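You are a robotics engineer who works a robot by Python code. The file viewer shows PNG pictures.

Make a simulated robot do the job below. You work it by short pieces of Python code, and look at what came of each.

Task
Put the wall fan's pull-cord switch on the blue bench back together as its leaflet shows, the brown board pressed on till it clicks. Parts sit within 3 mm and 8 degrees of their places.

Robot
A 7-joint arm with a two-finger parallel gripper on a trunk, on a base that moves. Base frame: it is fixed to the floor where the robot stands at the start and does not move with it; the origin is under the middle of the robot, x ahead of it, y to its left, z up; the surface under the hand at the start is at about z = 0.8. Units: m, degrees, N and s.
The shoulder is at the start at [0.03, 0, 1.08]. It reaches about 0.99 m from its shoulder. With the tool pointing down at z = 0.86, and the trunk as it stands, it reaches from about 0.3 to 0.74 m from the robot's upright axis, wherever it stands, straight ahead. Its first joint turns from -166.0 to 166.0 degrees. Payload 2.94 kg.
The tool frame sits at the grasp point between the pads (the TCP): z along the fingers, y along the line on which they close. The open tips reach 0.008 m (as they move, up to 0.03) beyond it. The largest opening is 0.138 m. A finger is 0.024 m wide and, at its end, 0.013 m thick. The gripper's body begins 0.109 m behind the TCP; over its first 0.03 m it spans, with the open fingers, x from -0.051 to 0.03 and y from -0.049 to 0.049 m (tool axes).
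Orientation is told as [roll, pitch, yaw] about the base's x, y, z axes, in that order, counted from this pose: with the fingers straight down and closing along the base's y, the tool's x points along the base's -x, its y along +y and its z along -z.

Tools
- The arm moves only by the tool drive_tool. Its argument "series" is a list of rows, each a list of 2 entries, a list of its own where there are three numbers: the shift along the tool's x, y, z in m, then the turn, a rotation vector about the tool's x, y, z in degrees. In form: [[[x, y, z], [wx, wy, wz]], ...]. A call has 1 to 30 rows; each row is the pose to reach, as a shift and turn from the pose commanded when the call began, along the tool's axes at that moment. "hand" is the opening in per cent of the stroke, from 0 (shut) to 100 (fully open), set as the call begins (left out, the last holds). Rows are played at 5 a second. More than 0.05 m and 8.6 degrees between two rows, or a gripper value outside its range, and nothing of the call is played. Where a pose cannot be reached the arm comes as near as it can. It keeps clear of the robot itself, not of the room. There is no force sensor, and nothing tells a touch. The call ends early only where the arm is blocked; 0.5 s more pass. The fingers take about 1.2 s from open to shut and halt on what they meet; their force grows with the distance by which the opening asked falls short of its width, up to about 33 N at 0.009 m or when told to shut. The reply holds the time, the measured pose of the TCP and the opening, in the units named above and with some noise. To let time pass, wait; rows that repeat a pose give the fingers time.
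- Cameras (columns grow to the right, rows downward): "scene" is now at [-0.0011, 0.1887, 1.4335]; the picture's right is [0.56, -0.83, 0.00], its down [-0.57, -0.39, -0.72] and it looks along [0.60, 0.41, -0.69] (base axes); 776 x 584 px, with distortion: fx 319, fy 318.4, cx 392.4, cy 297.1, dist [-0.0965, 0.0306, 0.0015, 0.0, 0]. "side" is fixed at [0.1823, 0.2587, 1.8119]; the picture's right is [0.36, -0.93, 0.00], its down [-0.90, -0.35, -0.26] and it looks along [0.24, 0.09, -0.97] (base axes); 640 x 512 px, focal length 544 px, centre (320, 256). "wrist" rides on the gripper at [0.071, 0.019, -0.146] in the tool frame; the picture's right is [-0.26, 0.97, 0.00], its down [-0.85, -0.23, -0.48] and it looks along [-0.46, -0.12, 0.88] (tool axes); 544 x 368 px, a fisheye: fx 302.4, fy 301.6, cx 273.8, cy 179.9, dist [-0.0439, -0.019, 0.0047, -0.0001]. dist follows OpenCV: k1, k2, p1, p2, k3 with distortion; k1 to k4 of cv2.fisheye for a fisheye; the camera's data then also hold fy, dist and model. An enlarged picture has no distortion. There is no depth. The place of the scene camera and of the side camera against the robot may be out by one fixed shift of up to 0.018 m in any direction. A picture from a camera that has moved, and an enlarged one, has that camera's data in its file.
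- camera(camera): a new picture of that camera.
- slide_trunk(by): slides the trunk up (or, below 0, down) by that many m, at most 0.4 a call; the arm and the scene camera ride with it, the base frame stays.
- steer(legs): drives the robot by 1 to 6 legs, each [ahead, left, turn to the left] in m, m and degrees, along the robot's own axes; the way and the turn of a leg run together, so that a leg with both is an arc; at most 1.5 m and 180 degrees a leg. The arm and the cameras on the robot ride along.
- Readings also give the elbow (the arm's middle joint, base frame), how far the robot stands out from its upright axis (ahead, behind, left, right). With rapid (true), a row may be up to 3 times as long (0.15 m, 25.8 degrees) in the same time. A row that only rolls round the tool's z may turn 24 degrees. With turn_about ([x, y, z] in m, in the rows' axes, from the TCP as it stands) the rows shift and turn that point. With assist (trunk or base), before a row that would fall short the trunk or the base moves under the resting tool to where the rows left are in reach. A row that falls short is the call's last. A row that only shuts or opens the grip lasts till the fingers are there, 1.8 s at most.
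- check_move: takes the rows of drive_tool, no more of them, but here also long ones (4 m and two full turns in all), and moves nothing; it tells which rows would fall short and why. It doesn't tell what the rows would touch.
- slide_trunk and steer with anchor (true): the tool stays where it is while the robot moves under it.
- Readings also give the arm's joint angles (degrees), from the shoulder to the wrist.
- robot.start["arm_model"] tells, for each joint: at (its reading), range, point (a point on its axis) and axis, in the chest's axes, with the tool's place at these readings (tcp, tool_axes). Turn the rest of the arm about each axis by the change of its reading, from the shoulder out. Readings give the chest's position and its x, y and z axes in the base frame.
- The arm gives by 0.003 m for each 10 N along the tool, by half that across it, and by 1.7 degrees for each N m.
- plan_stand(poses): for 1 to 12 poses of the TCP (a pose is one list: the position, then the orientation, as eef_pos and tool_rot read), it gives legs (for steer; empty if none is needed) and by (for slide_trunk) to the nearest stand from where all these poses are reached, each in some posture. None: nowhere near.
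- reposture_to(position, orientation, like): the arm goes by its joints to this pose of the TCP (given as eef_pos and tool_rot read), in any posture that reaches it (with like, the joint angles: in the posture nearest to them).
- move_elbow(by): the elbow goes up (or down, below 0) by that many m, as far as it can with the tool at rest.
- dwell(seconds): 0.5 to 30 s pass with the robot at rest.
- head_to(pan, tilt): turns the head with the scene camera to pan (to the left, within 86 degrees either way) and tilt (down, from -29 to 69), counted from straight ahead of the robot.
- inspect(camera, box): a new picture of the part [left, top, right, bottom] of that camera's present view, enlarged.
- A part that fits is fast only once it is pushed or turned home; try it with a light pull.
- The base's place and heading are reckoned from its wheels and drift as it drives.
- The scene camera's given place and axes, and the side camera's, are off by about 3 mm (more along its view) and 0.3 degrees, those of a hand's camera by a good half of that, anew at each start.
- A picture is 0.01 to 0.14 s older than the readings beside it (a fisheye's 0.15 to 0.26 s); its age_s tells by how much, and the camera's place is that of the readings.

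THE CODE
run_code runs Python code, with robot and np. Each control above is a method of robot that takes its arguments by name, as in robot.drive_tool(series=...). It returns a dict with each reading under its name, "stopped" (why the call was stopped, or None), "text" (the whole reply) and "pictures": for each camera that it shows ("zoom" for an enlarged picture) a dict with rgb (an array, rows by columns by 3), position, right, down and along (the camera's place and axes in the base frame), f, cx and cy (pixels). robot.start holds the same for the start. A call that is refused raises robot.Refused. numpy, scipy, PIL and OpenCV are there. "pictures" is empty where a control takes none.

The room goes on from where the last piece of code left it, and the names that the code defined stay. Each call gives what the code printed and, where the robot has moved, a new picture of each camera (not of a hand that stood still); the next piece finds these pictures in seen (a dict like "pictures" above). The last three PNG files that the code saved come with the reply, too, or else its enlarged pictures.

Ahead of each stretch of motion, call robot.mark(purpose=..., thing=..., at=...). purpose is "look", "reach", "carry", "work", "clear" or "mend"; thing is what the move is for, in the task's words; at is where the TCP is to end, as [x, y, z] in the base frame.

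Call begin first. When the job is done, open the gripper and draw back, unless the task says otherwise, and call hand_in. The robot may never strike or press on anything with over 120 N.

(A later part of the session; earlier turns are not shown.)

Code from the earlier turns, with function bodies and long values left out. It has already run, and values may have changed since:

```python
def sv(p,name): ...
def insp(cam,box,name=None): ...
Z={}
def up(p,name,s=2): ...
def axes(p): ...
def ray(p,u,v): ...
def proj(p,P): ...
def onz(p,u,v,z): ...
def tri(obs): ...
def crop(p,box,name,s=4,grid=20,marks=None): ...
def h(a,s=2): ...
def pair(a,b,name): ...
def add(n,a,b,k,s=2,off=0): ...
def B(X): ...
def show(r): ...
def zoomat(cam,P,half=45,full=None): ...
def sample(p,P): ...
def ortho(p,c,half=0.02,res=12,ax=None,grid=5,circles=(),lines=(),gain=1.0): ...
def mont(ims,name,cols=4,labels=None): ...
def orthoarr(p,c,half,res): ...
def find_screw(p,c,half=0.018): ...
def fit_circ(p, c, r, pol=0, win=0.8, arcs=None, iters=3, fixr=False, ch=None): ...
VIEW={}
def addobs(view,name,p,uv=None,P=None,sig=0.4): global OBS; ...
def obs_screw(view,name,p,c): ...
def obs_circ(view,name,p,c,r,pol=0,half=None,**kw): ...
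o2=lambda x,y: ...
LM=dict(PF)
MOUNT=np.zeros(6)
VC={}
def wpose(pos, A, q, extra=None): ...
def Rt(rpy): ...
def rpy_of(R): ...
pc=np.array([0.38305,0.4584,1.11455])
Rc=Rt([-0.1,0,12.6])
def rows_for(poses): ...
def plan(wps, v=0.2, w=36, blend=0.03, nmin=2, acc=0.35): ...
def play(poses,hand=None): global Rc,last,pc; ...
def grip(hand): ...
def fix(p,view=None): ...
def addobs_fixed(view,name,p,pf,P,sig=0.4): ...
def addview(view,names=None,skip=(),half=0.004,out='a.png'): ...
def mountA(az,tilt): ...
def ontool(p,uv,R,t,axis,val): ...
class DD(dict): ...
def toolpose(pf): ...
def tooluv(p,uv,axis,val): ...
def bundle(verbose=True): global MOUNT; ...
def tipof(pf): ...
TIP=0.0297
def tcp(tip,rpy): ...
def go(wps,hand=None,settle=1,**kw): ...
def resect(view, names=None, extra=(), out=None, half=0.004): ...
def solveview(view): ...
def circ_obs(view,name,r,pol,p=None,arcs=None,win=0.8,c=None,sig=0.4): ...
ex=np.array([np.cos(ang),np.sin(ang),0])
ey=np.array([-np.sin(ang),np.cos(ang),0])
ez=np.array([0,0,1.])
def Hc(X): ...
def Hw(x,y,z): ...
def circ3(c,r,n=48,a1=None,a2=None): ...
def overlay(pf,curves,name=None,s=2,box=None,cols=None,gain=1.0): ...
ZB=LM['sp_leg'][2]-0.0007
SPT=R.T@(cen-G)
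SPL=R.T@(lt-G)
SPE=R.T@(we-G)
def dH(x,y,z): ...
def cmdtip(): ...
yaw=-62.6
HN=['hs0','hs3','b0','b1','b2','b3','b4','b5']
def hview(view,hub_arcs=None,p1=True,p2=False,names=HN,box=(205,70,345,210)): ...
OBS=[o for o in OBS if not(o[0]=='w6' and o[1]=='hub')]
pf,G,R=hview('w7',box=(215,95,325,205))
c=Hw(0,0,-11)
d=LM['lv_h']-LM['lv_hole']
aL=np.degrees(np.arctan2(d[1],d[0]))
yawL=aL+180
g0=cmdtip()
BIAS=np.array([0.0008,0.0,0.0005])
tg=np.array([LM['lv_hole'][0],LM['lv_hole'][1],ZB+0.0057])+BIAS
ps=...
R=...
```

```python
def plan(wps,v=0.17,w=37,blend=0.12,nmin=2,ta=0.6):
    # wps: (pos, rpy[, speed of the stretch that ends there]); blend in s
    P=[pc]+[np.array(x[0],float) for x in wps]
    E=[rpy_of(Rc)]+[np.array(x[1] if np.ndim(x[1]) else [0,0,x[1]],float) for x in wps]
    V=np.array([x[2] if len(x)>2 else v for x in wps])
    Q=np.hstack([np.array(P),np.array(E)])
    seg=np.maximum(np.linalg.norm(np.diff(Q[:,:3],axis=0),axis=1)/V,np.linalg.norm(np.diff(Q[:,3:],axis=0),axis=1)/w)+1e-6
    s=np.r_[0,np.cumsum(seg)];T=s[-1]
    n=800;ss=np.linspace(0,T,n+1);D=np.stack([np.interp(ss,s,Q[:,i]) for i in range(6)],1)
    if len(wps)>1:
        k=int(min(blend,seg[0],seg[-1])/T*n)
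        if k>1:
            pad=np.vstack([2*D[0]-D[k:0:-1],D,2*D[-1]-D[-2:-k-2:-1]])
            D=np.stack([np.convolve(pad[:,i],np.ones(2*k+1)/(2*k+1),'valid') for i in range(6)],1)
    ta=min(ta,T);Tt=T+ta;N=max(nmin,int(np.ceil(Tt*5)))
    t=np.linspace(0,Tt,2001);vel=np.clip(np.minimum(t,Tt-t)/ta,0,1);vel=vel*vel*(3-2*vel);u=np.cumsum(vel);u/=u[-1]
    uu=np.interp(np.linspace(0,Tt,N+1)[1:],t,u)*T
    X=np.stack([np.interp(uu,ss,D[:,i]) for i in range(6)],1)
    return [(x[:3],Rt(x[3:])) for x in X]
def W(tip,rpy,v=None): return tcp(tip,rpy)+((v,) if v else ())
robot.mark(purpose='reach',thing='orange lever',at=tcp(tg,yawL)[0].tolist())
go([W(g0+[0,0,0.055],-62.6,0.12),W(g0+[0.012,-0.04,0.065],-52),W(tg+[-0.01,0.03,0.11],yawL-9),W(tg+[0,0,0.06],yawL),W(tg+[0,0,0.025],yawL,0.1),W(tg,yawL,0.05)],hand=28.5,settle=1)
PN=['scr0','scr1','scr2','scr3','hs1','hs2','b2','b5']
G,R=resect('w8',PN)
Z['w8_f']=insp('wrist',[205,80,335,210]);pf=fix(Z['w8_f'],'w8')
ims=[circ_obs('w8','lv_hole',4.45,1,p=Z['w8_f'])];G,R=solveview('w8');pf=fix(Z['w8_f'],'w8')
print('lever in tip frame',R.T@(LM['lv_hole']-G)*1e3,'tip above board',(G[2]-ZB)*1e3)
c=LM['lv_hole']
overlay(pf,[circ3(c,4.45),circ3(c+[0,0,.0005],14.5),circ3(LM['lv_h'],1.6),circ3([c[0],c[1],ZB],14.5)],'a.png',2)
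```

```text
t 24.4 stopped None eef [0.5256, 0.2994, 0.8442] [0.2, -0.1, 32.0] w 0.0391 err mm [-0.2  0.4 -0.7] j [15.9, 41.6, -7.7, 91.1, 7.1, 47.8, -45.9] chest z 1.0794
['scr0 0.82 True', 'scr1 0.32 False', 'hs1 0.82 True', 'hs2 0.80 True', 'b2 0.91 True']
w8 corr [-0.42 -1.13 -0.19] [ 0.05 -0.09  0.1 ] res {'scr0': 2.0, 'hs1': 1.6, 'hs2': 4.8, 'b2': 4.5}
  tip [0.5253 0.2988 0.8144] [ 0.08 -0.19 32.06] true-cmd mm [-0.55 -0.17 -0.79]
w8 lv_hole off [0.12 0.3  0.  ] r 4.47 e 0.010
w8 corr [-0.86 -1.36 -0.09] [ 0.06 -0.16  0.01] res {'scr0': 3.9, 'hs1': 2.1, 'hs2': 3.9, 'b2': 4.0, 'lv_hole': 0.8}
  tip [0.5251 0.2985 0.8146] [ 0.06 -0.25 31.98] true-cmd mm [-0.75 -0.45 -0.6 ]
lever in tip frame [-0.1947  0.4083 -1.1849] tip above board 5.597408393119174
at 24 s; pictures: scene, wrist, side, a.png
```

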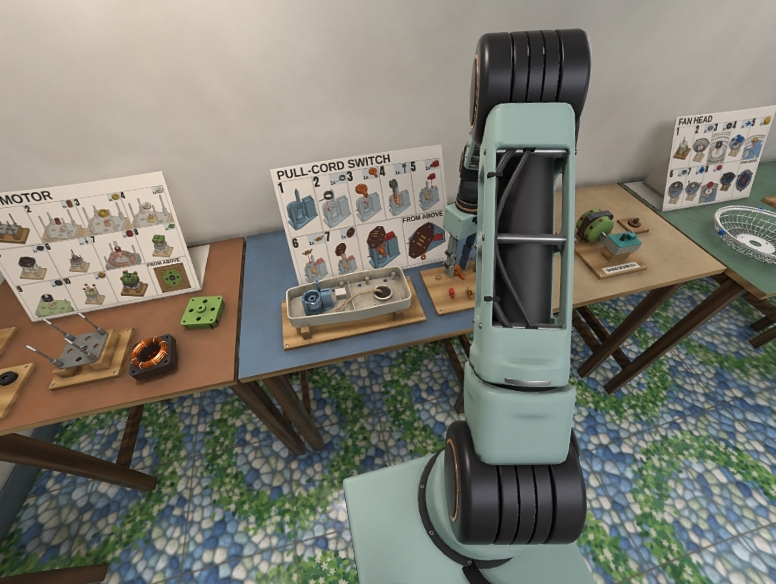

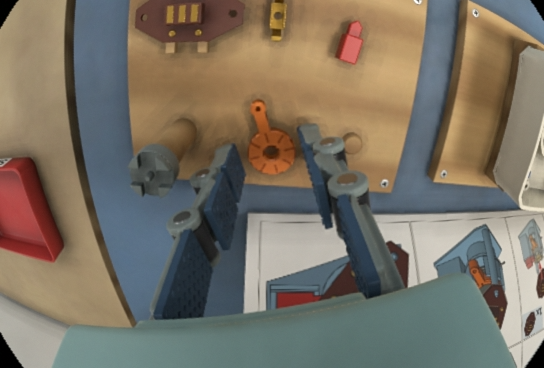

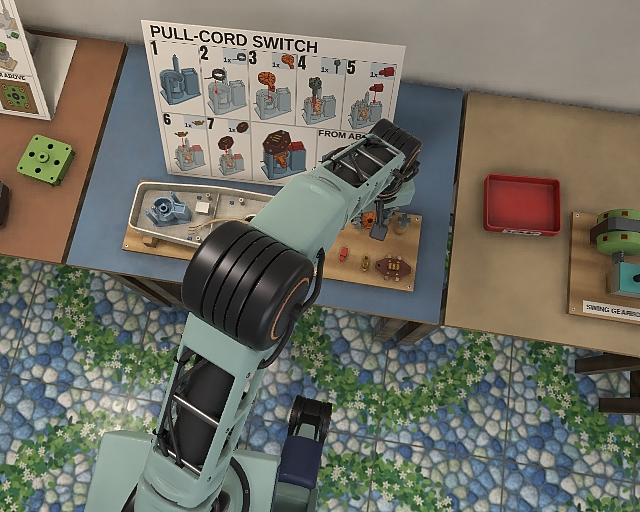

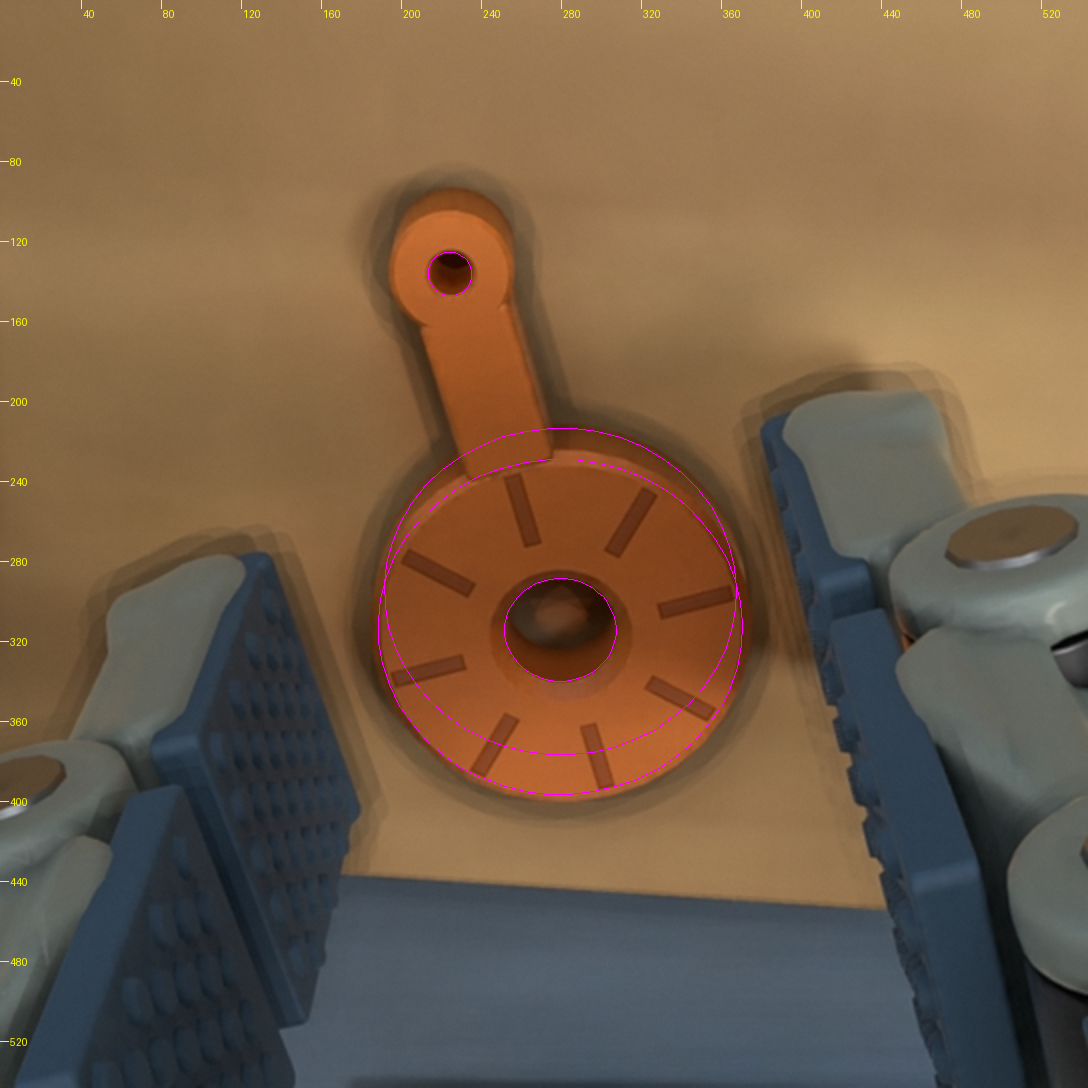

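```python
p1=pc+np.array([0,0,-0.0013])
play([(p1,Rc.copy())]*2)
r=grip(18)
G,R=resect('w9',PN)
Z['w9_f']=insp('wrist',[205,80,335,210]);pf=fix(Z['w9_f'],'w9')
print('tip above board',(G[2]-ZB)*1e3)
c,r_,e=fit_circ(pf,LM['lv_hole'],4.45,1,win=1.2);print((c-LM['lv_hole'])*1e3,r_,e)
c2,r_,e=fit_circ(pf,LM['lv_h'],1.7,1,win=0.9);print((c2-LM['lv_h'])*1e3,r_,e)
overlay(pf,[circ3(c,4.45),circ3(c+[0,0,.0005],15),circ3(c2,1.7),circ3([c[0],c[1],ZB],15)],'a.png',2)
Z['sc9']=insp('scene',[430,250,475,285]);crop(Z['sc9'],(0,0,Z['sc9']['rgb'].shape[1],Z['sc9']['rgb'].shape[0]),'c.png',1,40)
```

```text
t 24.9 stopped None eef [0.525, 0.2989, 0.8431] [0.2, -0.1, 32.0] w 0.0391 err mm [-0.8 -0.1 -0.5] j [15.9, 41.7, -7.7, 91.1, 7.1, 47.6, -45.9] chest z 1.0794
t 25.7 stopped None eef [0.525, 0.2989, 0.843] [0.2, -0.1, 32.0] w 0.0306 err mm [-0.8 -0.1 -0.6] j [16.0, 41.7, -7.7, 91.1, 7.1, 47.6, -45.9] chest z 1.0794
['scr0 0.81 True', 'scr1 0.38 False', 'hs1 0.82 True', 'hs2 0.80 True', 'b2 0.91 False']
w9 corr [ 0.36  0.73 -1.24] [-0.15 -0.04  0.08] res {'scr0': 2.5, 'hs1': 0.5, 'hs2': 2.8}
  tip [0.5257 0.2988 0.8129] [-0.05 -0.15 32.06] true-cmd mm [-0.14 -0.23 -0.95]
tip above board 3.9513697792677993
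[ 0.5619 -0.4268  0.    ] 4.466575991291777 0.01194716880333988
[ 0.4581 -0.2427  0.    ] 1.6005154231959529 0.018880158357522887
at 26 s; pictures: scene, wrist, side, a.png, c.png
```

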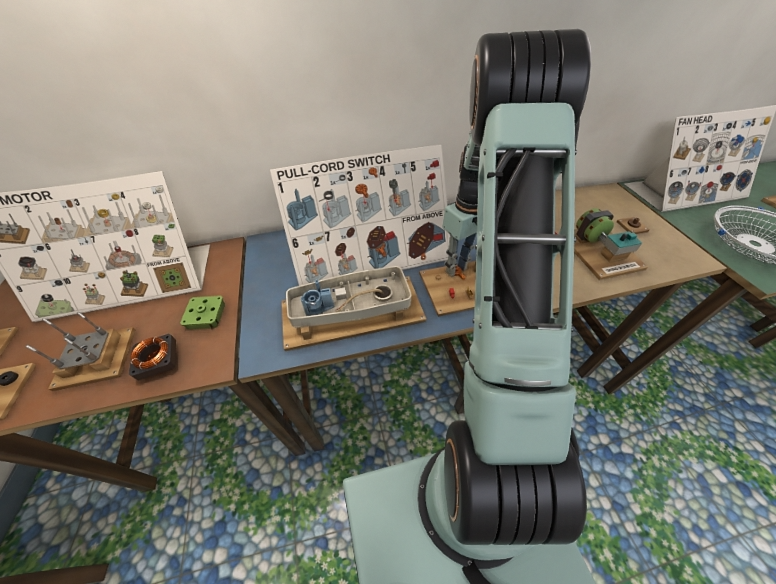

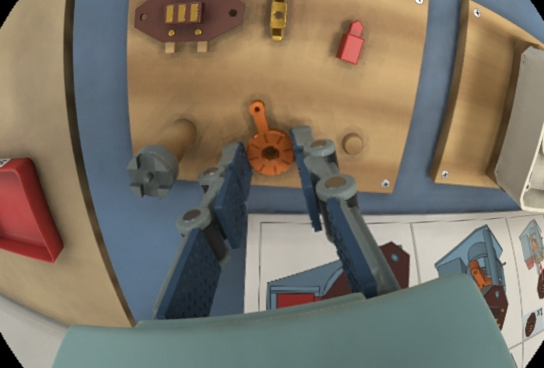

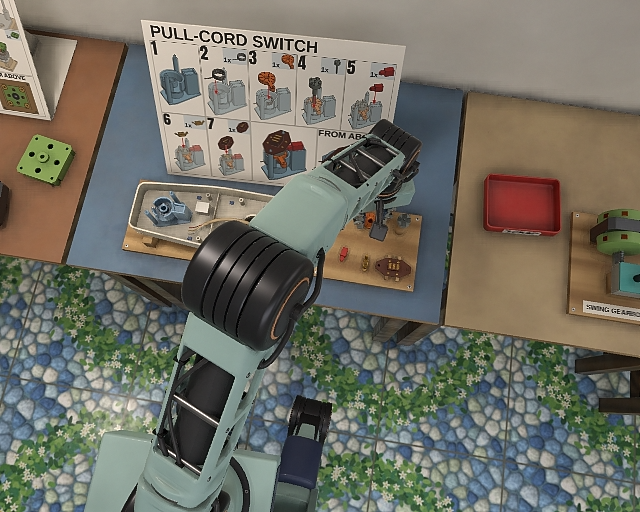

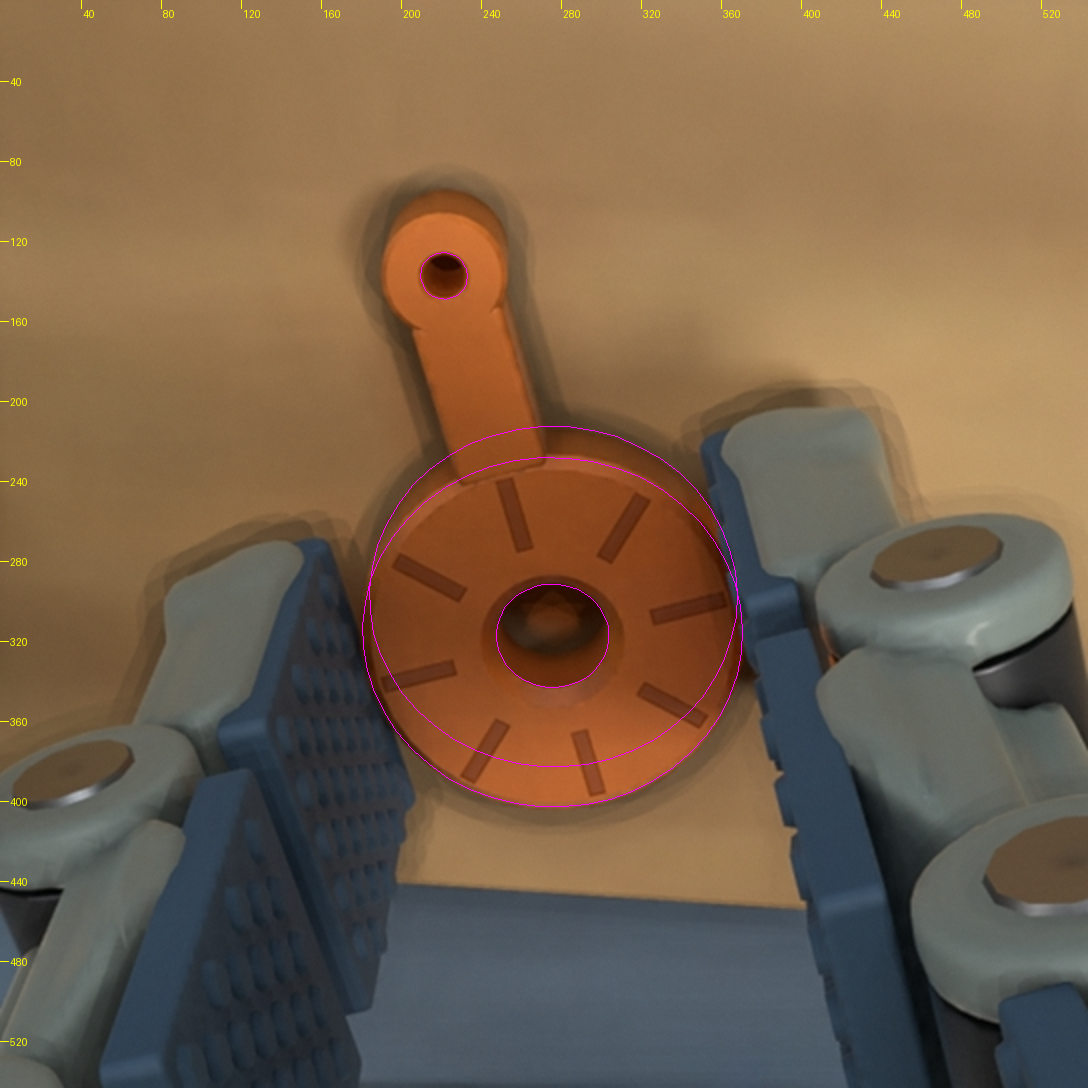

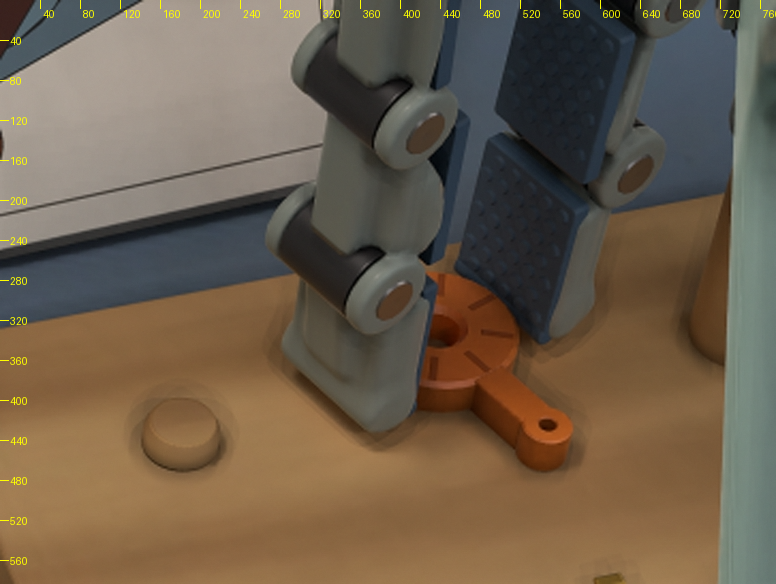

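```python
addobs_fixed('w9','lvtmp',Z['w9_f'],pf,c);OBS=[o for o in OBS if o[1]!='lvtmp']
uvL=[proj(pf,c),proj(pf,c2)]
SD=bundle()
for o in OBS:
    if o[1] in('hs2','b2','scr0','hs1'):
        pos,A=wpose(*VIEW[o[0]],MOUNT if o[0][0]=='w' else np.zeros(6),VC[o[0]]);cc=A@(LM[o[1]]-pos);dd=np.linalg.norm(cc)
        print(o[0],o[1],((o[2]-cc/dd)*dd*1e3).round(2),np.degrees(np.arccos(o[2][2])).round(0))
```

```text
mount [ 1.8556 -1.9617 -1.2569] [-0.2052  0.0766  0.0579] G [-0.0785  0.0149 29.6441]
scene0 [-6.56  5.72 -7.04] [-0.194 -0.203  0.419] rms 0.51
scene1 [-5.29  8.54 -7.58] [-0.27  -0.136  0.234] rms 0.95
side [ -3.64   9.63 -12.24] [-0.131 -0.067  0.268] rms 0.34
w1 [ 0.32 -0.13  1.23] [-0.174  0.077 -0.024] rms 0.94
w2 [-0.31 -0.46  0.  ] [0.008 0.035 0.018] rms 0.59
w3 [-0.07  0.94  0.57] [-0.058 -0.026  0.06 ] rms 0.27
w4 [0.31 0.46 0.24] [-0.015 -0.048 -0.008] rms 0.36
w5 [ 0.14 -0.52 -0.27] [ 0.128 -0.124 -0.127] rms 0.73
w6 [-0.09  0.13 -0.66] [-0.062 -0.078  0.04 ] rms 0.26
w7 [ 0.01  0.04 -0.66] [-0.051 -0.066  0.02 ] rms 0.41
w8 [-0.48 -1.01  0.46] [ 0.032 -0.02   0.016] rms 0.99
w9 [ 0.18  0.47 -0.69] [-0.045  0.006 -0.008] rms 0.48
bad []
side scr0 [-0.1   0.04  0.01] 5.0
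scene0 scr0 [-0.11  0.02  0.02] 11.0
w1 scr0 [0.09 0.05 0.01] 8.0
scene1 scr0 [-0.12  0.13  0.02] 7.0
scene0 hs1 [-0.01 -0.22  0.04] 12.0
side hs1 [-0.07 -0.07 -0.  ] 4.0
scene1 hs1 [ 0.04 -0.32  0.02] 6.0
w1 hs1 [-0.13 -0.03 -0.03] 20.0
scene0 hs2 [-0.01 -0.14  0.01] 8.0
w1 hs2 [-0.18  0.06 -0.  ] 5.0
scene0 b2 [-0.04 -0.06  0.  ] 4.0
side b2 [-0.05 -0.02 -0.01] 7.0
scene1 b2 [-0.   -0.08 -0.01] 4.0
w1 b2 [-0.04  0.03  0.  ] 6.0
w2 scr0 [-0.02  0.01  0.01] 15.0
w2 hs2 [-0.06 -0.    0.02] 25.0
w2 b2 [ 0.04 -0.02 -0.03] 38.0
w3 hs2 [-0.02  0.    0.01] 25.0
w3 b2 [ 0.01  0.   -0.01] 44.0
w4 scr0 [-0.01 -0.02 -0.  ] 12.0
w4 hs2 [ 0.01  0.   -0.01] 26.0
w4 b2 [-0.  0.  0.] 45.0
w5 scr0 [-0.01 -0.08  0.03] 24.0
w5 b2 [-0.01  0.08 -0.03] 21.0
w8 scr0 [-0.03  0.02  0.01] 21.0
w8 hs1 [ 0.02 -0.01 -0.03] 52.0
w8 hs2 [ 0.05  0.03 -0.03] 33.0
w8 b2 [-0.04 -0.04  0.05] 50.0
w9 scr0 [-0.02 -0.01  0.01] 21.0
w9 hs1 [-0. -0.  0.] 52.0
w9 hs2 [ 0.03  0.01 -0.02] 33.0
at 26 s; pictures: none, as the robot has not moved
```

```python
HUB=LM['hub'].copy();ZB=LM['sp_leg'][2]-0.0007
pf=fix(Z['w9_f'],'w9');G,R=tipof(pf)
c=onz(pf,*uvL[0],LM['lv_hole'][2]);c2=onz(pf,*uvL[1],LM['lv_h'][2])
LVC=R.T@(c-G);LVE=R.T@(c2-G);LVB=R.T@(np.array([c[0],c[1],ZB])-G);print(LVC*1e3,LVE*1e3,LVB*1e3,(LM['lv_h'][2]-ZB)*1e3)
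da=np.degrees(np.arctan2(*(LVE-LVC)[[1,0]]));print(da)
yaw=12.28+da+0.1
g0=cmdtip();tg=Hw(0,0,18)-Rt([0,0,yaw])@np.array([LVC[0],LVC[1],0])+np.array([0.0009,0.0005,0.0006])
robot.mark(purpose='carry',thing='orange lever',at=tcp(tg,yaw)[0].tolist())
go([W(g0+[0,0,0.04],yawL,0.1),W(g0+[-0.012,0.035,0.115],yawL-2),W(tg+[0.012,-0.04,0.05],yaw+1),W(tg+[0,0,0.036],yaw,0.12),W(tg,yaw,0.055)],settle=2)
pf,G,R=hview('w10',p1=True,names=HN+['hs1'],box=(195,70,345,220))
print('lever',Hc(G+R@LVB),'eye',Hc(G+R@LVE))
overlay(pf,[circ3(G+R@LVC,4.45),circ3(G+R@LVE,1.6),circ3(Hw(0,0,7),19.5),circ3(LM['p1sh'],4),circ3(LM['p2sh'],4)],'a.png',2,gain=1.2)
```

```text
[ 0.1919 -0.1143 -2.8598] [30.2728  0.027  -4.0741] [ 0.2114 -0.1211  3.9857] 7.974400366547174
0.2690833955888284
t 30.6 stopped None eef [0.3905, 0.6513, 0.9249] [0.3, -0.1, 12.9] w 0.0306 err mm [-0.8 -0.5  1.3] j [-24.9, 26.1, -4.9, 102.5, 3.2, 51.2, 18.2] chest z 1.079
['hs0 0.86 True', 'hs3 0.84 True', 'b0 0.20 False', 'b1 0.96 True', 'b2 0.94 True', 'b3 0.88 False', 'b4 0.94 True', 'b5 0.93 True', 'hs1 0.81 True']
w10 corr [ 0.84 -0.61 -0.28] [0.07 0.06 0.12] res {'hs0': 0.7, 'hs3': 1.1, 'b1': 0.1, 'b2': 0.7, 'b4': 0.8, 'b5': 0.8, 'hs1': 2.0}
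  tip [0.3898 0.6513 0.8935] [ 0.48 -0.04 12.96] true-cmd mm [-1.49 -0.5  -0.43]
w10 p1sh off [ 0.15 -0.34  0.  ] r 3.96 e 0.022
w10 corr [ 0.58 -0.03 -0.48] [-0.03  0.01  0.1 ] res {'hs0': 0.2, 'hs3': 1.1, 'b1': 0.8, 'b2': 0.4, 'b4': 2.2, 'b5': 0.9, 'hs1': 3.1, 'p1sh': 1.5}
  tip [0.3897 0.6516 0.8933] [ 0.37 -0.08 12.95] true-cmd mm [-1.57 -0.25 -0.55]
tip H [-0.5  -0.41 18.05] cmd H [-0.41  1.18 18.6 ]
lever [-0.4  -0.62 14.07] eye [ -0.15 -30.69  22.09]
at 31 s; pictures: scene, wrist, side, b.png, a.png
```

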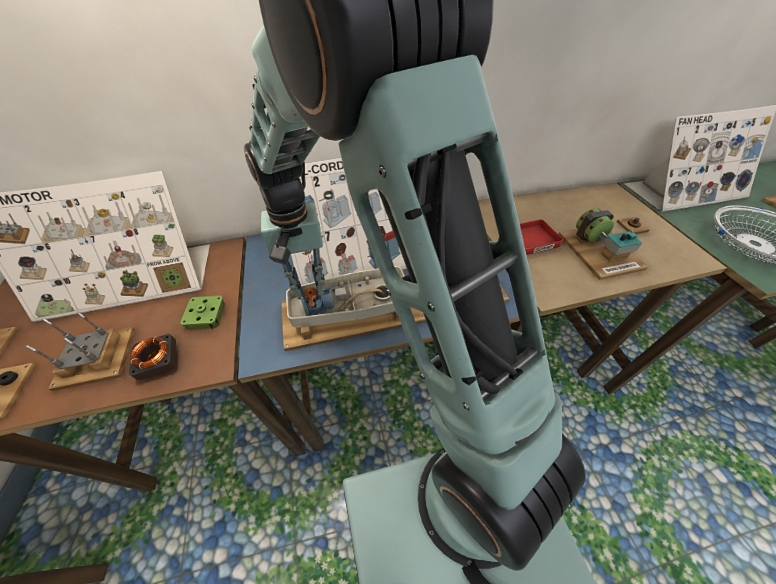

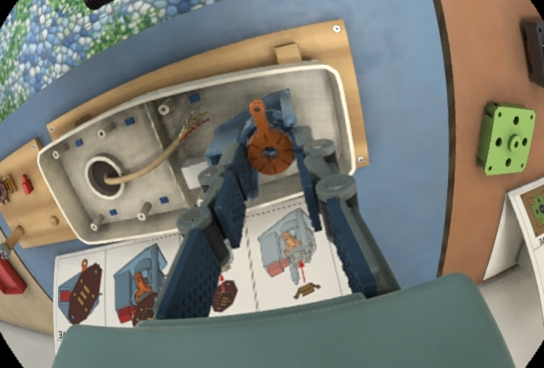

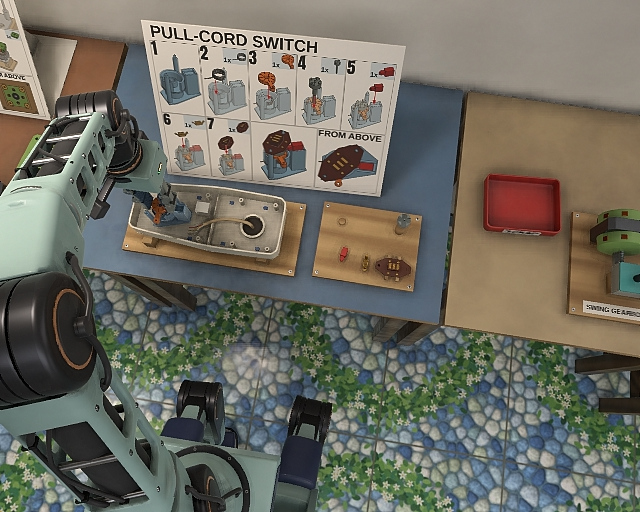

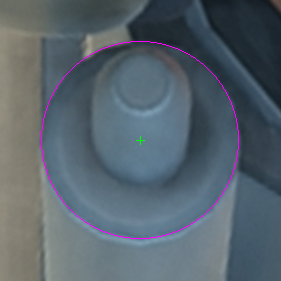

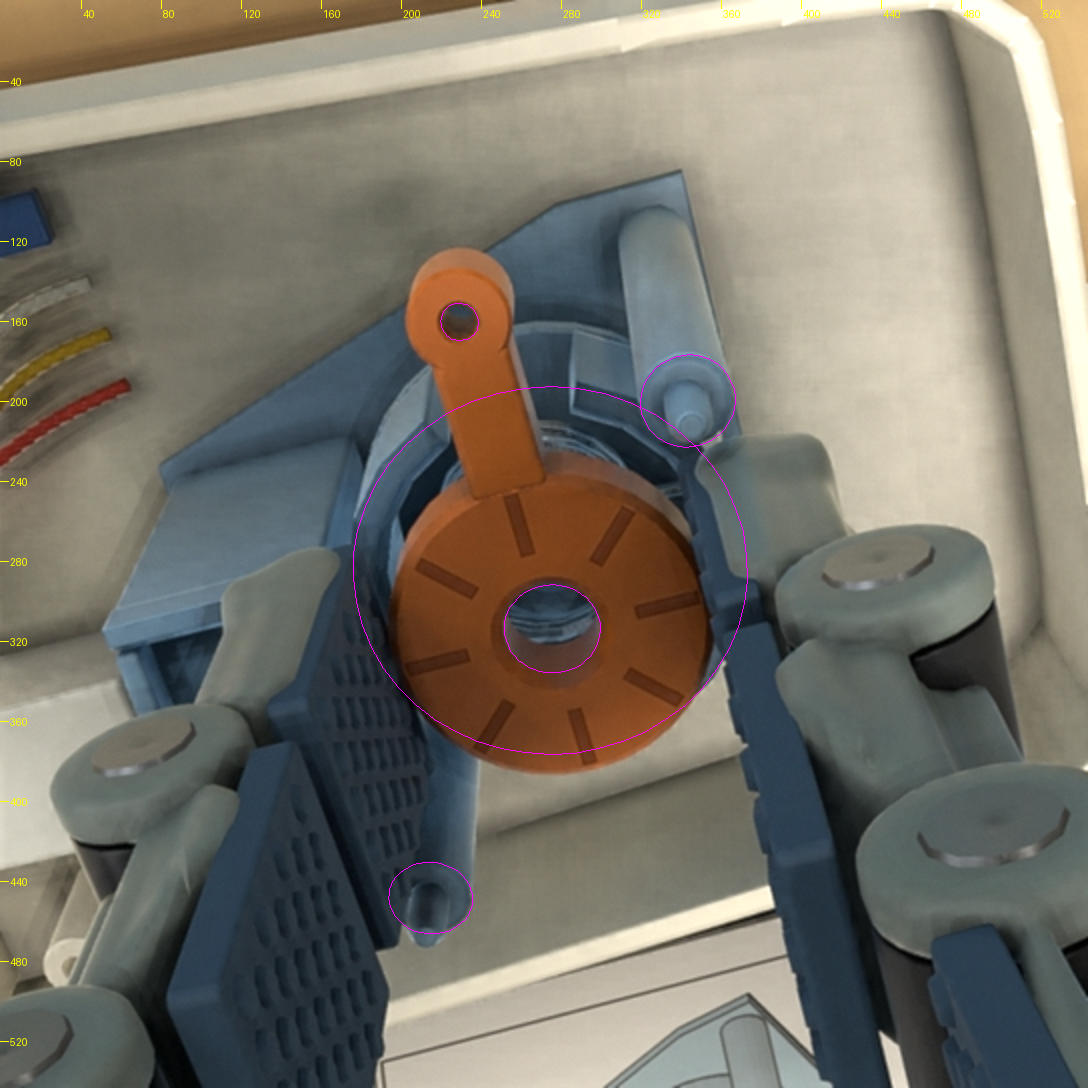

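```python
p1=pc+dH(0.3,0.5,-3.0)
R1_=Rt(rpy_of(Rc)+[0,0,-0.3])
play([(p1,R1_)]*3)
pf,G,R=hview('w11',p1=True,p2=[(150,390)],names=HN+['hs1'],box=(195,70,345,220))
print('lever',Hc(G+R@LVB),'eye',Hc(G+R@LVE))
Z['s11']=insp('side',[138,182,200,232]);Z['sc11']=insp('scene',[295,275,340,310])
A=overlay(fix(Z['s11'],'side'),[circ3(G+R@LVC,4.45),circ3(G+R@LVE,1.6),circ3(LM['p1sh'],4)],None,1)
Bm=overlay(fix(Z['sc11'],'scene1'),[circ3(G+R@LVC,4.45),circ3(G+R@LVE,1.6),circ3(LM['p1sh'],4),np.array([G+R@np.array([x,y,0])/1e3 for x,y in[(12,-15.3),(12,-28.3),(-12,-28.3),(-12,-15.3),(12,-15.3)]])],None,1)
mont([A,Bm],'c.png',2)
```

```text
t 31.3 stopped None eef [0.3907, 0.6515, 0.9204] [-0.1, 0.1, 12.3] w 0.0306 err mm [-1.1 -0.1 -0.2] j [-25.4, 26.6, -5.2, 102.3, 2.9, 51.2, 19.1] chest z 1.079
['hs0 0.86 True', 'hs3 0.84 True', 'b0 0.22 False', 'b1 0.95 True', 'b2 0.94 True', 'b3 0.88 False', 'b4 0.94 True', 'b5 0.92 True', 'hs1 0.81 True']
w11 corr [-0.19 -1.51 -0.58] [-0.06  0.14  0.12] res {'hs0': 0.7, 'hs3': 1.5, 'b1': 0.5, 'b2': 0.6, 'b4': 0.6, 'b5': 0.9, 'hs1': 2.1}
  tip [0.3897 0.6514 0.8902] [-0.06  0.17 12.48] true-cmd mm [-2.08 -0.21 -0.72]
w11 p1sh off [ 0.18 -0.3   0.  ] r 3.94 e 0.019
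w11 p2sh off [ 0.09 -0.14  0.  ] r 3.86 e 0.078
w11 corr [-0.48 -1.12 -0.73] [-0.13  0.07  0.11] res {'hs0': 0.1, 'hs3': 1.7, 'b1': 0.4, 'b2': 0.5, 'b4': 1.6, 'b5': 0.8, 'hs1': 2.9, 'p1sh': 2.3, 'p2sh': 1.0}
  tip [0.3896 0.6516 0.8901] [-0.14  0.13 12.47] true-cmd mm [-2.17 -0.03 -0.78]
tip H [-0.54 -0.45 14.82] cmd H [-0.11  1.68 15.6 ]
lever [-0.41 -0.67 10.83] eye [ -0.48 -30.72  18.96]
at 31 s; pictures: scene, wrist, side, b.png, c.png
```

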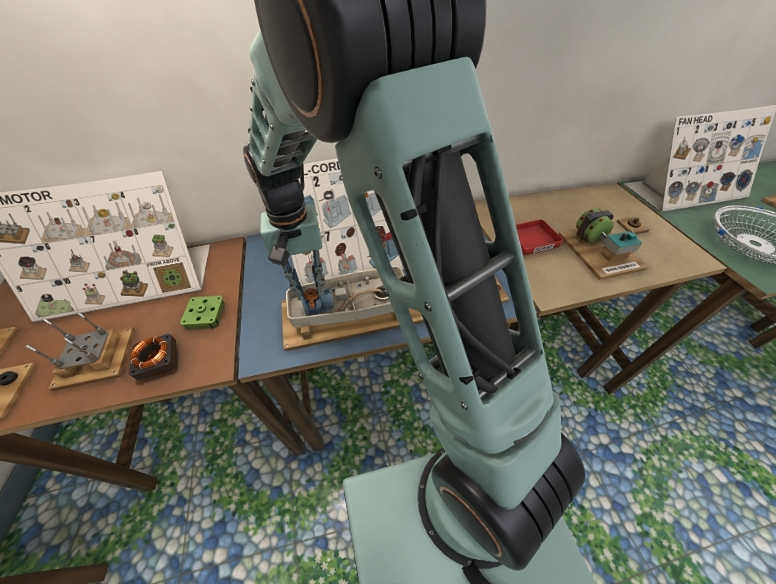

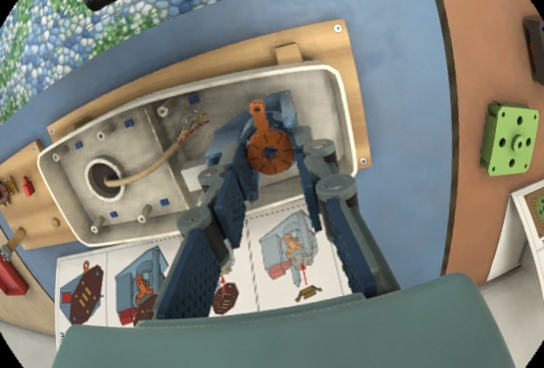

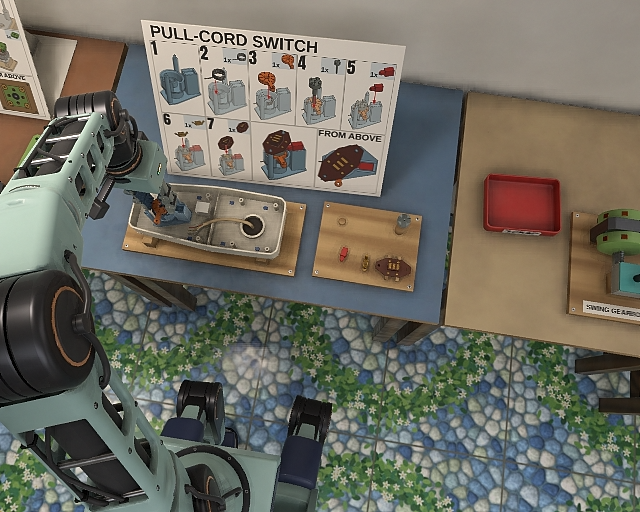

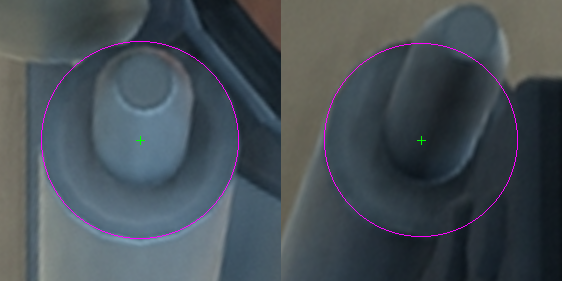

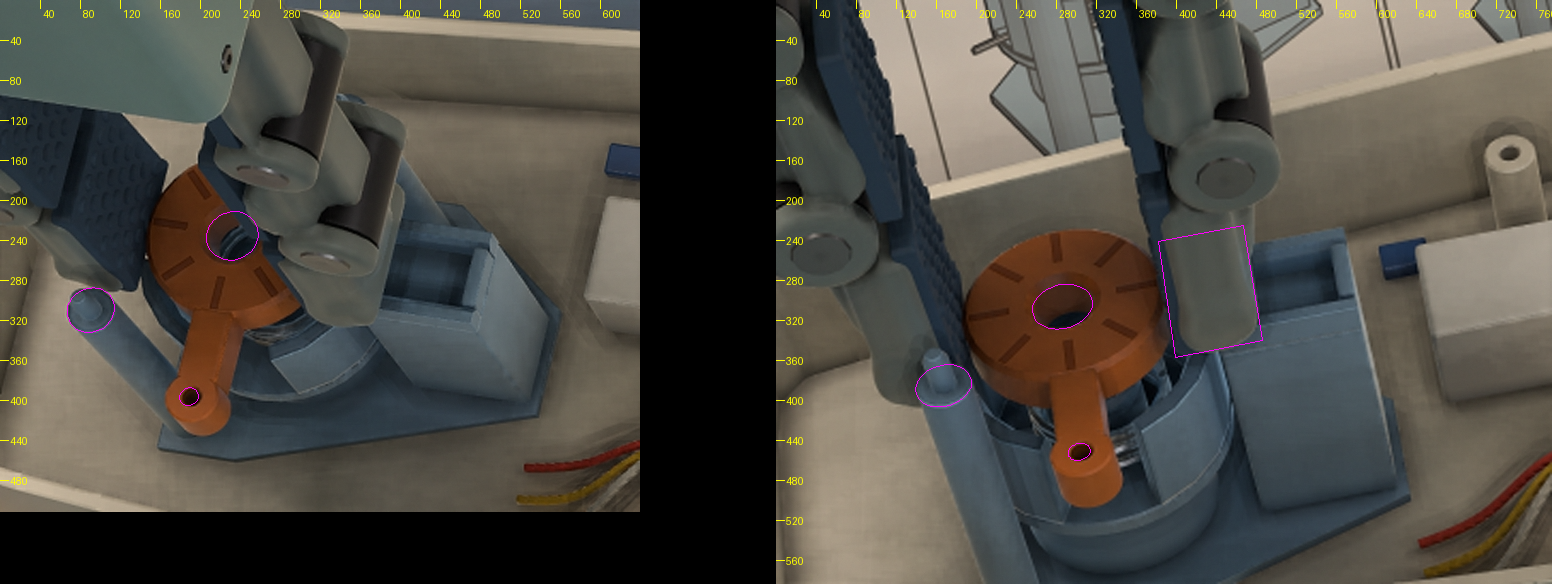

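```python
p1=pc+dH(0.35,0.6,0)
play([(p1,Rc.copy())]*3)
pf,G,R=hview('w12',p1=True,names=HN+['hs1'],box=(195,70,345,220))
print('lever',Hc(G+R@LVB),'eye',Hc(G+R@LVE))
```

```text
t 32.0 stopped None eef [0.393, 0.6505, 0.9214] [-0.1, 0.1, 12.2] w 0.0306 err mm [ 0.5 -0.9  0.8] j [-25.3, 26.7, -5.2, 102.2, 2.9, 51.3, 19.1] chest z 1.079
['hs0 0.87 True', 'hs3 0.84 True', 'b0 0.26 False', 'b1 0.95 True', 'b2 0.93 True', 'b3 0.88 False', 'b4 0.95 True', 'b5 0.92 True', 'hs1 0.81 True']
w12 corr [ 0.45  0.06 -1.18] [0.03 0.12 0.09] res {'hs0': 0.9, 'hs3': 1.5, 'b1': 0.6, 'b2': 0.7, 'b4': 1.0, 'b5': 1.2, 'hs1': 2.2}
  tip [0.3908 0.6511 0.8903] [-0.03  0.12 12.43] true-cmd mm [-1.66 -0.34 -0.57]
w12 p1sh off [ 0.17 -0.28  0.  ] r 3.96 e 0.020
w12 corr [ 0.17  0.55 -1.38] [-0.06  0.06  0.07] res {'hs0': 0.3, 'hs3': 1.4, 'b1': 0.2, 'b2': 0.6, 'b4': 2.2, 'b5': 1.0, 'hs1': 3.2, 'p1sh': 1.1}
  tip [0.3907 0.6513 0.8902] [-0.12  0.08 12.42] true-cmd mm [-1.75 -0.12 -0.68]
tip H [-0.01  0.54 14.92] cmd H [ 0.24  2.28 15.6 ]
lever [ 0.12  0.32 10.94] eye [  0.03 -29.73  19.04]
at 32 s; pictures: scene, wrist, side, b.png
```

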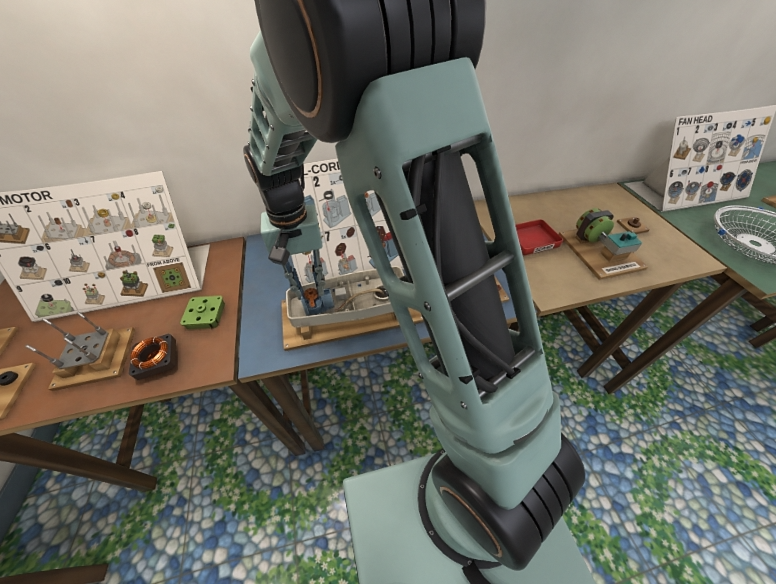

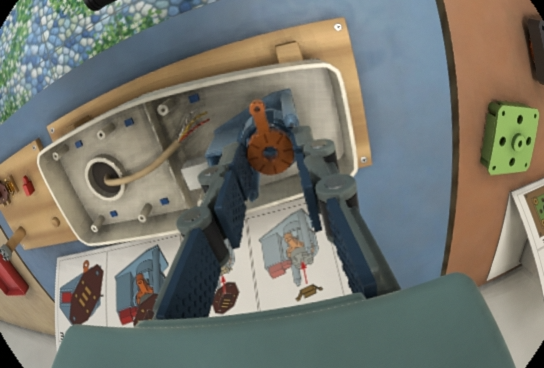

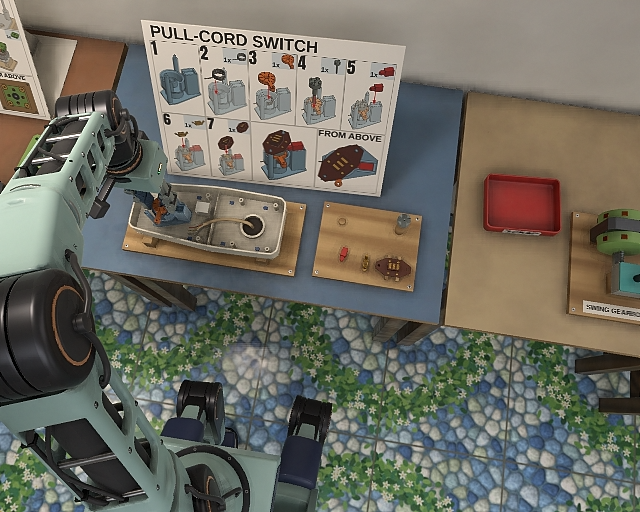

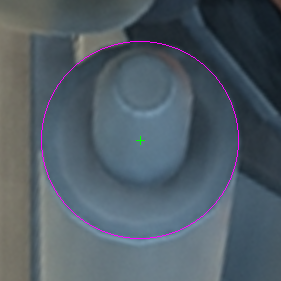

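```python
robot.mark(purpose='clear',thing='orange lever',at=pc.tolist())
r=grip(26.5)
pf,G,R=hview('w13',p1=True,names=HN+['hs1'],box=(195,70,345,220))
Z['s13']=insp('side',[138,182,200,232]);Z['sc13']=insp('scene',[295,275,340,310])
cv_=[circ3(Hw(0,0,6.8),4.45),circ3(Hw(0,-30.1,8),1.6)]
overlay(pf,cv_,'a.png',2,gain=1.3)
mont([overlay(fix(Z['s13'],'side'),cv_,None,1,gain=1.3),overlay(fix(Z['sc13'],'scene1'),cv_,None,1,gain=1.3)],'c.png',2)
```

```text
t 32.6 stopped None eef [0.393, 0.6505, 0.9214] [-0.1, 0.1, 12.2] w 0.0365 err mm [ 0.5 -0.9  0.8] j [-25.3, 26.7, -5.2, 102.2, 2.9, 51.3, 19.1] chest z 1.079
['hs0 0.86 True', 'hs3 0.84 True', 'b0 0.39 False', 'b1 0.95 True', 'b2 0.94 True', 'b3 0.88 False', 'b4 0.95 True', 'b5 0.92 True', 'hs1 0.81 True']
w13 corr [ 0.36  0.08 -1.15] [0.03 0.1  0.09] res {'hs0': 0.9, 'hs3': 1.5, 'b1': 0.6, 'b2': 0.8, 'b4': 1.0, 'b5': 1.2, 'hs1': 2.2}
  tip [0.3908 0.6511 0.8904] [-0.03  0.1  12.44] true-cmd mm [-1.68 -0.29 -0.51]
w13 p1sh off [ 0.1  -0.32  0.  ] r 3.94 e 0.026
w13 corr [ 0.2   0.62 -1.32] [-0.07  0.07  0.07] res {'hs0': 0.2, 'hs3': 1.3, 'b1': 0.3, 'b2': 0.6, 'b4': 2.1, 'b5': 0.8, 'hs1': 3.4, 'p1sh': 1.3}
  tip [0.3907 0.6513 0.8903] [-0.13  0.08 12.42] true-cmd mm [-1.73 -0.07 -0.61]
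tip H [-0.06  0.57 14.99] cmd H [ 0.24  2.28 15.6 ]
at 33 s; pictures: scene, wrist, side, b.png, a.png, c.png
```

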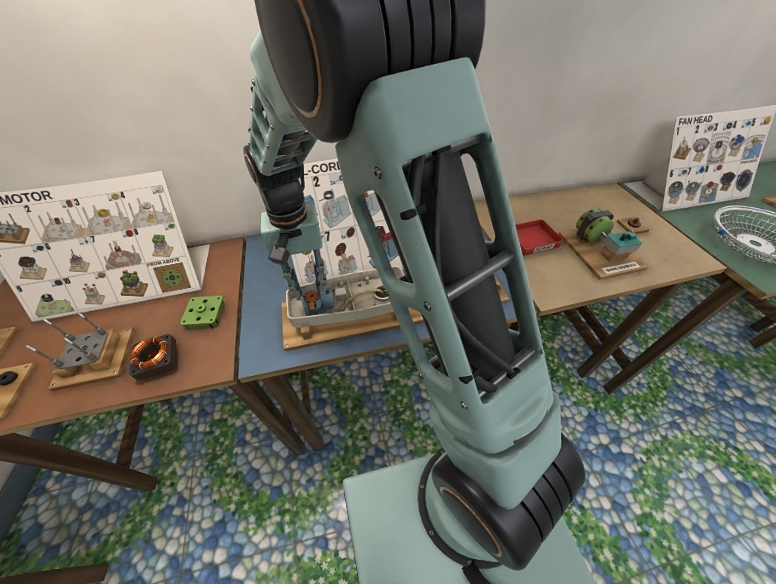

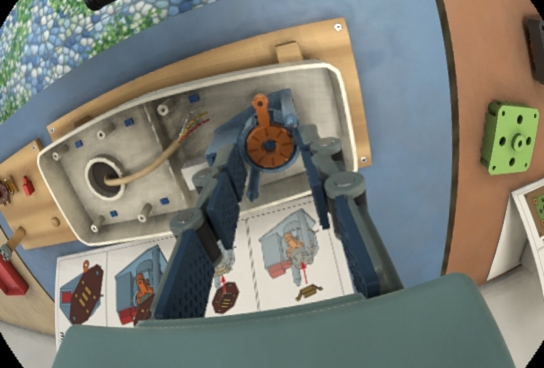

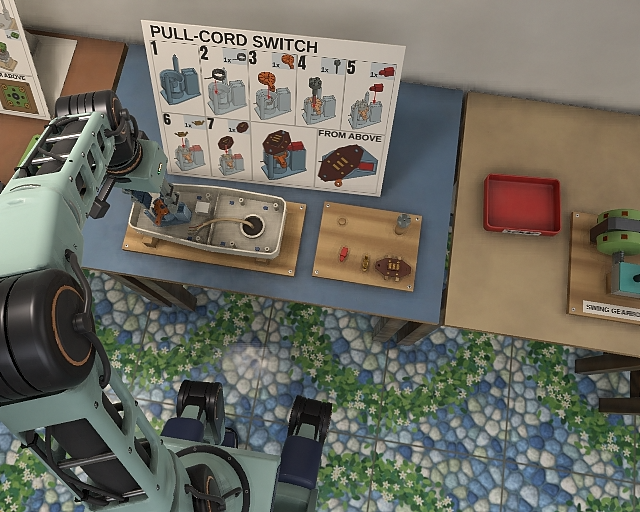

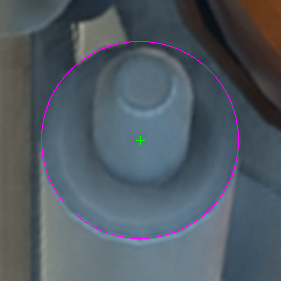

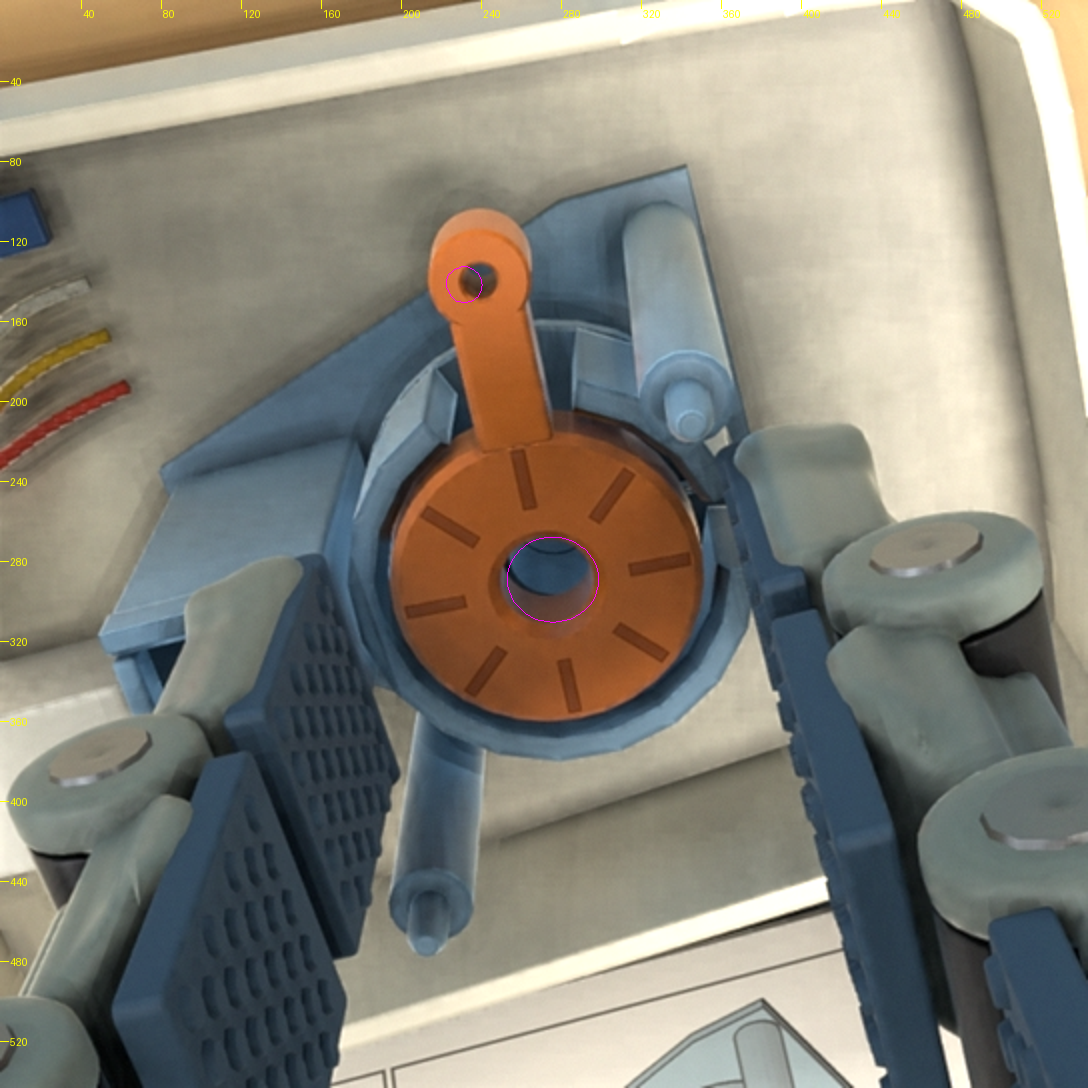

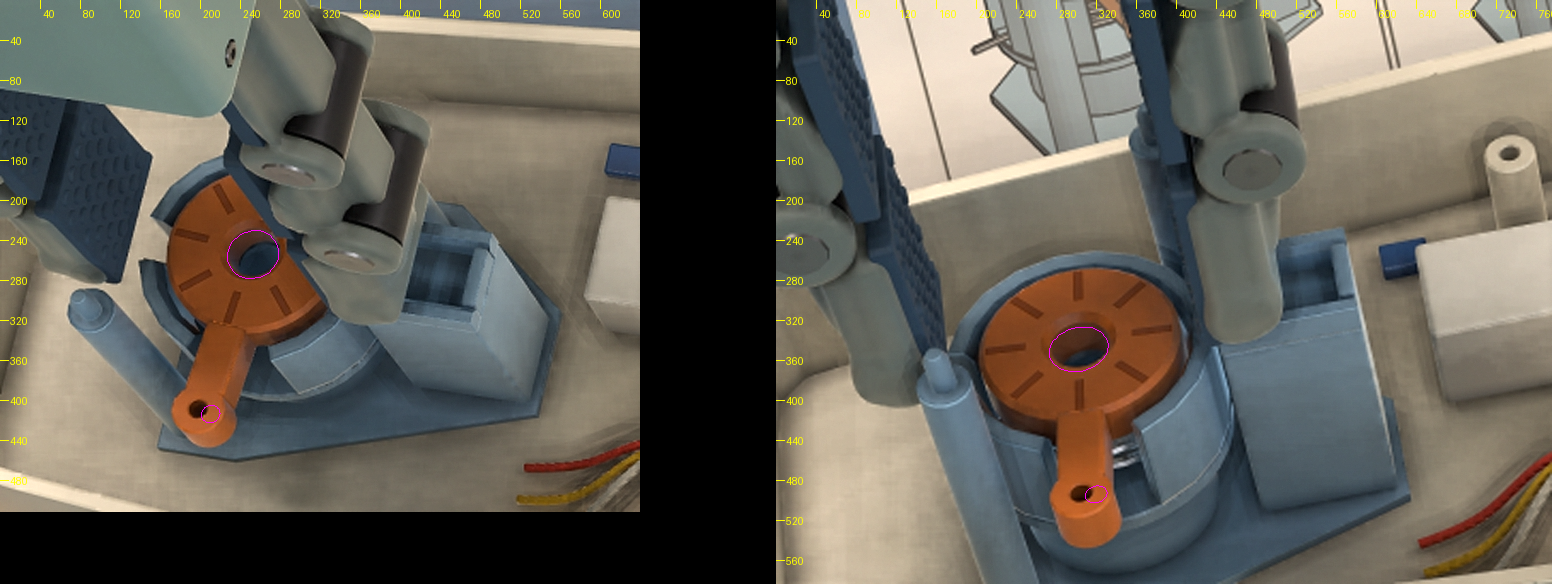

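```python
def tri_circ(pfs,c0,r,pol,win=0.9,arcs=None):
    ob=[]
    for i,p in enumerate(pfs):
        P,r_,e=fit_circ(p,c0,r,pol,win=win,arcs=None if arcs is None else arcs[i]);ob.append((p,*proj(p,P)))
    return tri(ob)
ps2=[fix(Z['s13'],'side'),fix(Z['sc13'],'scene1')]
for L in (ps2,ps2+[pf]):
    C,e=tri_circ(L,Hw(0,0,7),4.45,1);E,e2=tri_circ(L,Hw(-1.8,-30,8),1.6,1)
    d=Hc(E)-Hc(C);print(Hc(C),e,Hc(E),e2,np.degrees(np.arctan2(d[1],d[0])))
# leaflet plane
pl=fix(Z['lf'],'side');pq=fix(Z['sl'],'scene0')
A_=[tri([(pl,*a),(pq,*h(b))])[0] for a,b in [((332,135),(889,655)),((317,402),(804,1057)),((598,431),(1186,1150)),((22,103),(512,577))]]
A_=np.array(A_);n=np.linalg.svd(A_-A_.mean(0))[2][2];a1=A_[2]-A_[1];a1/=np.linalg.norm(a1);a2=np.cross(n,a1);a2*=np.sign(a2[2]);print(a1,a2)
cen=(A_[0]+A_[2])/2
pl2=fix(insp('side',[305,120,390,195]),'side')
im=ortho(pl2,cen,0.06,8,ax=(a1,a2),grid=0);im.save('a.png')
```

```text
[0.35 0.17 7.6 ] [0.03, 0.03] [ -2.14 -29.71   8.41] [0.07, 0.07] -94.76364169072617
[ 0.42 -0.14  7.84] [0.24, 0.05, 0.29] [ -1.78 -30.28   9.31] [0.34, 0.28, 0.32] -94.17476989191243
[ 0.255  -0.9668  0.0155] [0.4831 0.1413 0.8641]
at 33 s; pictures: a.png
```

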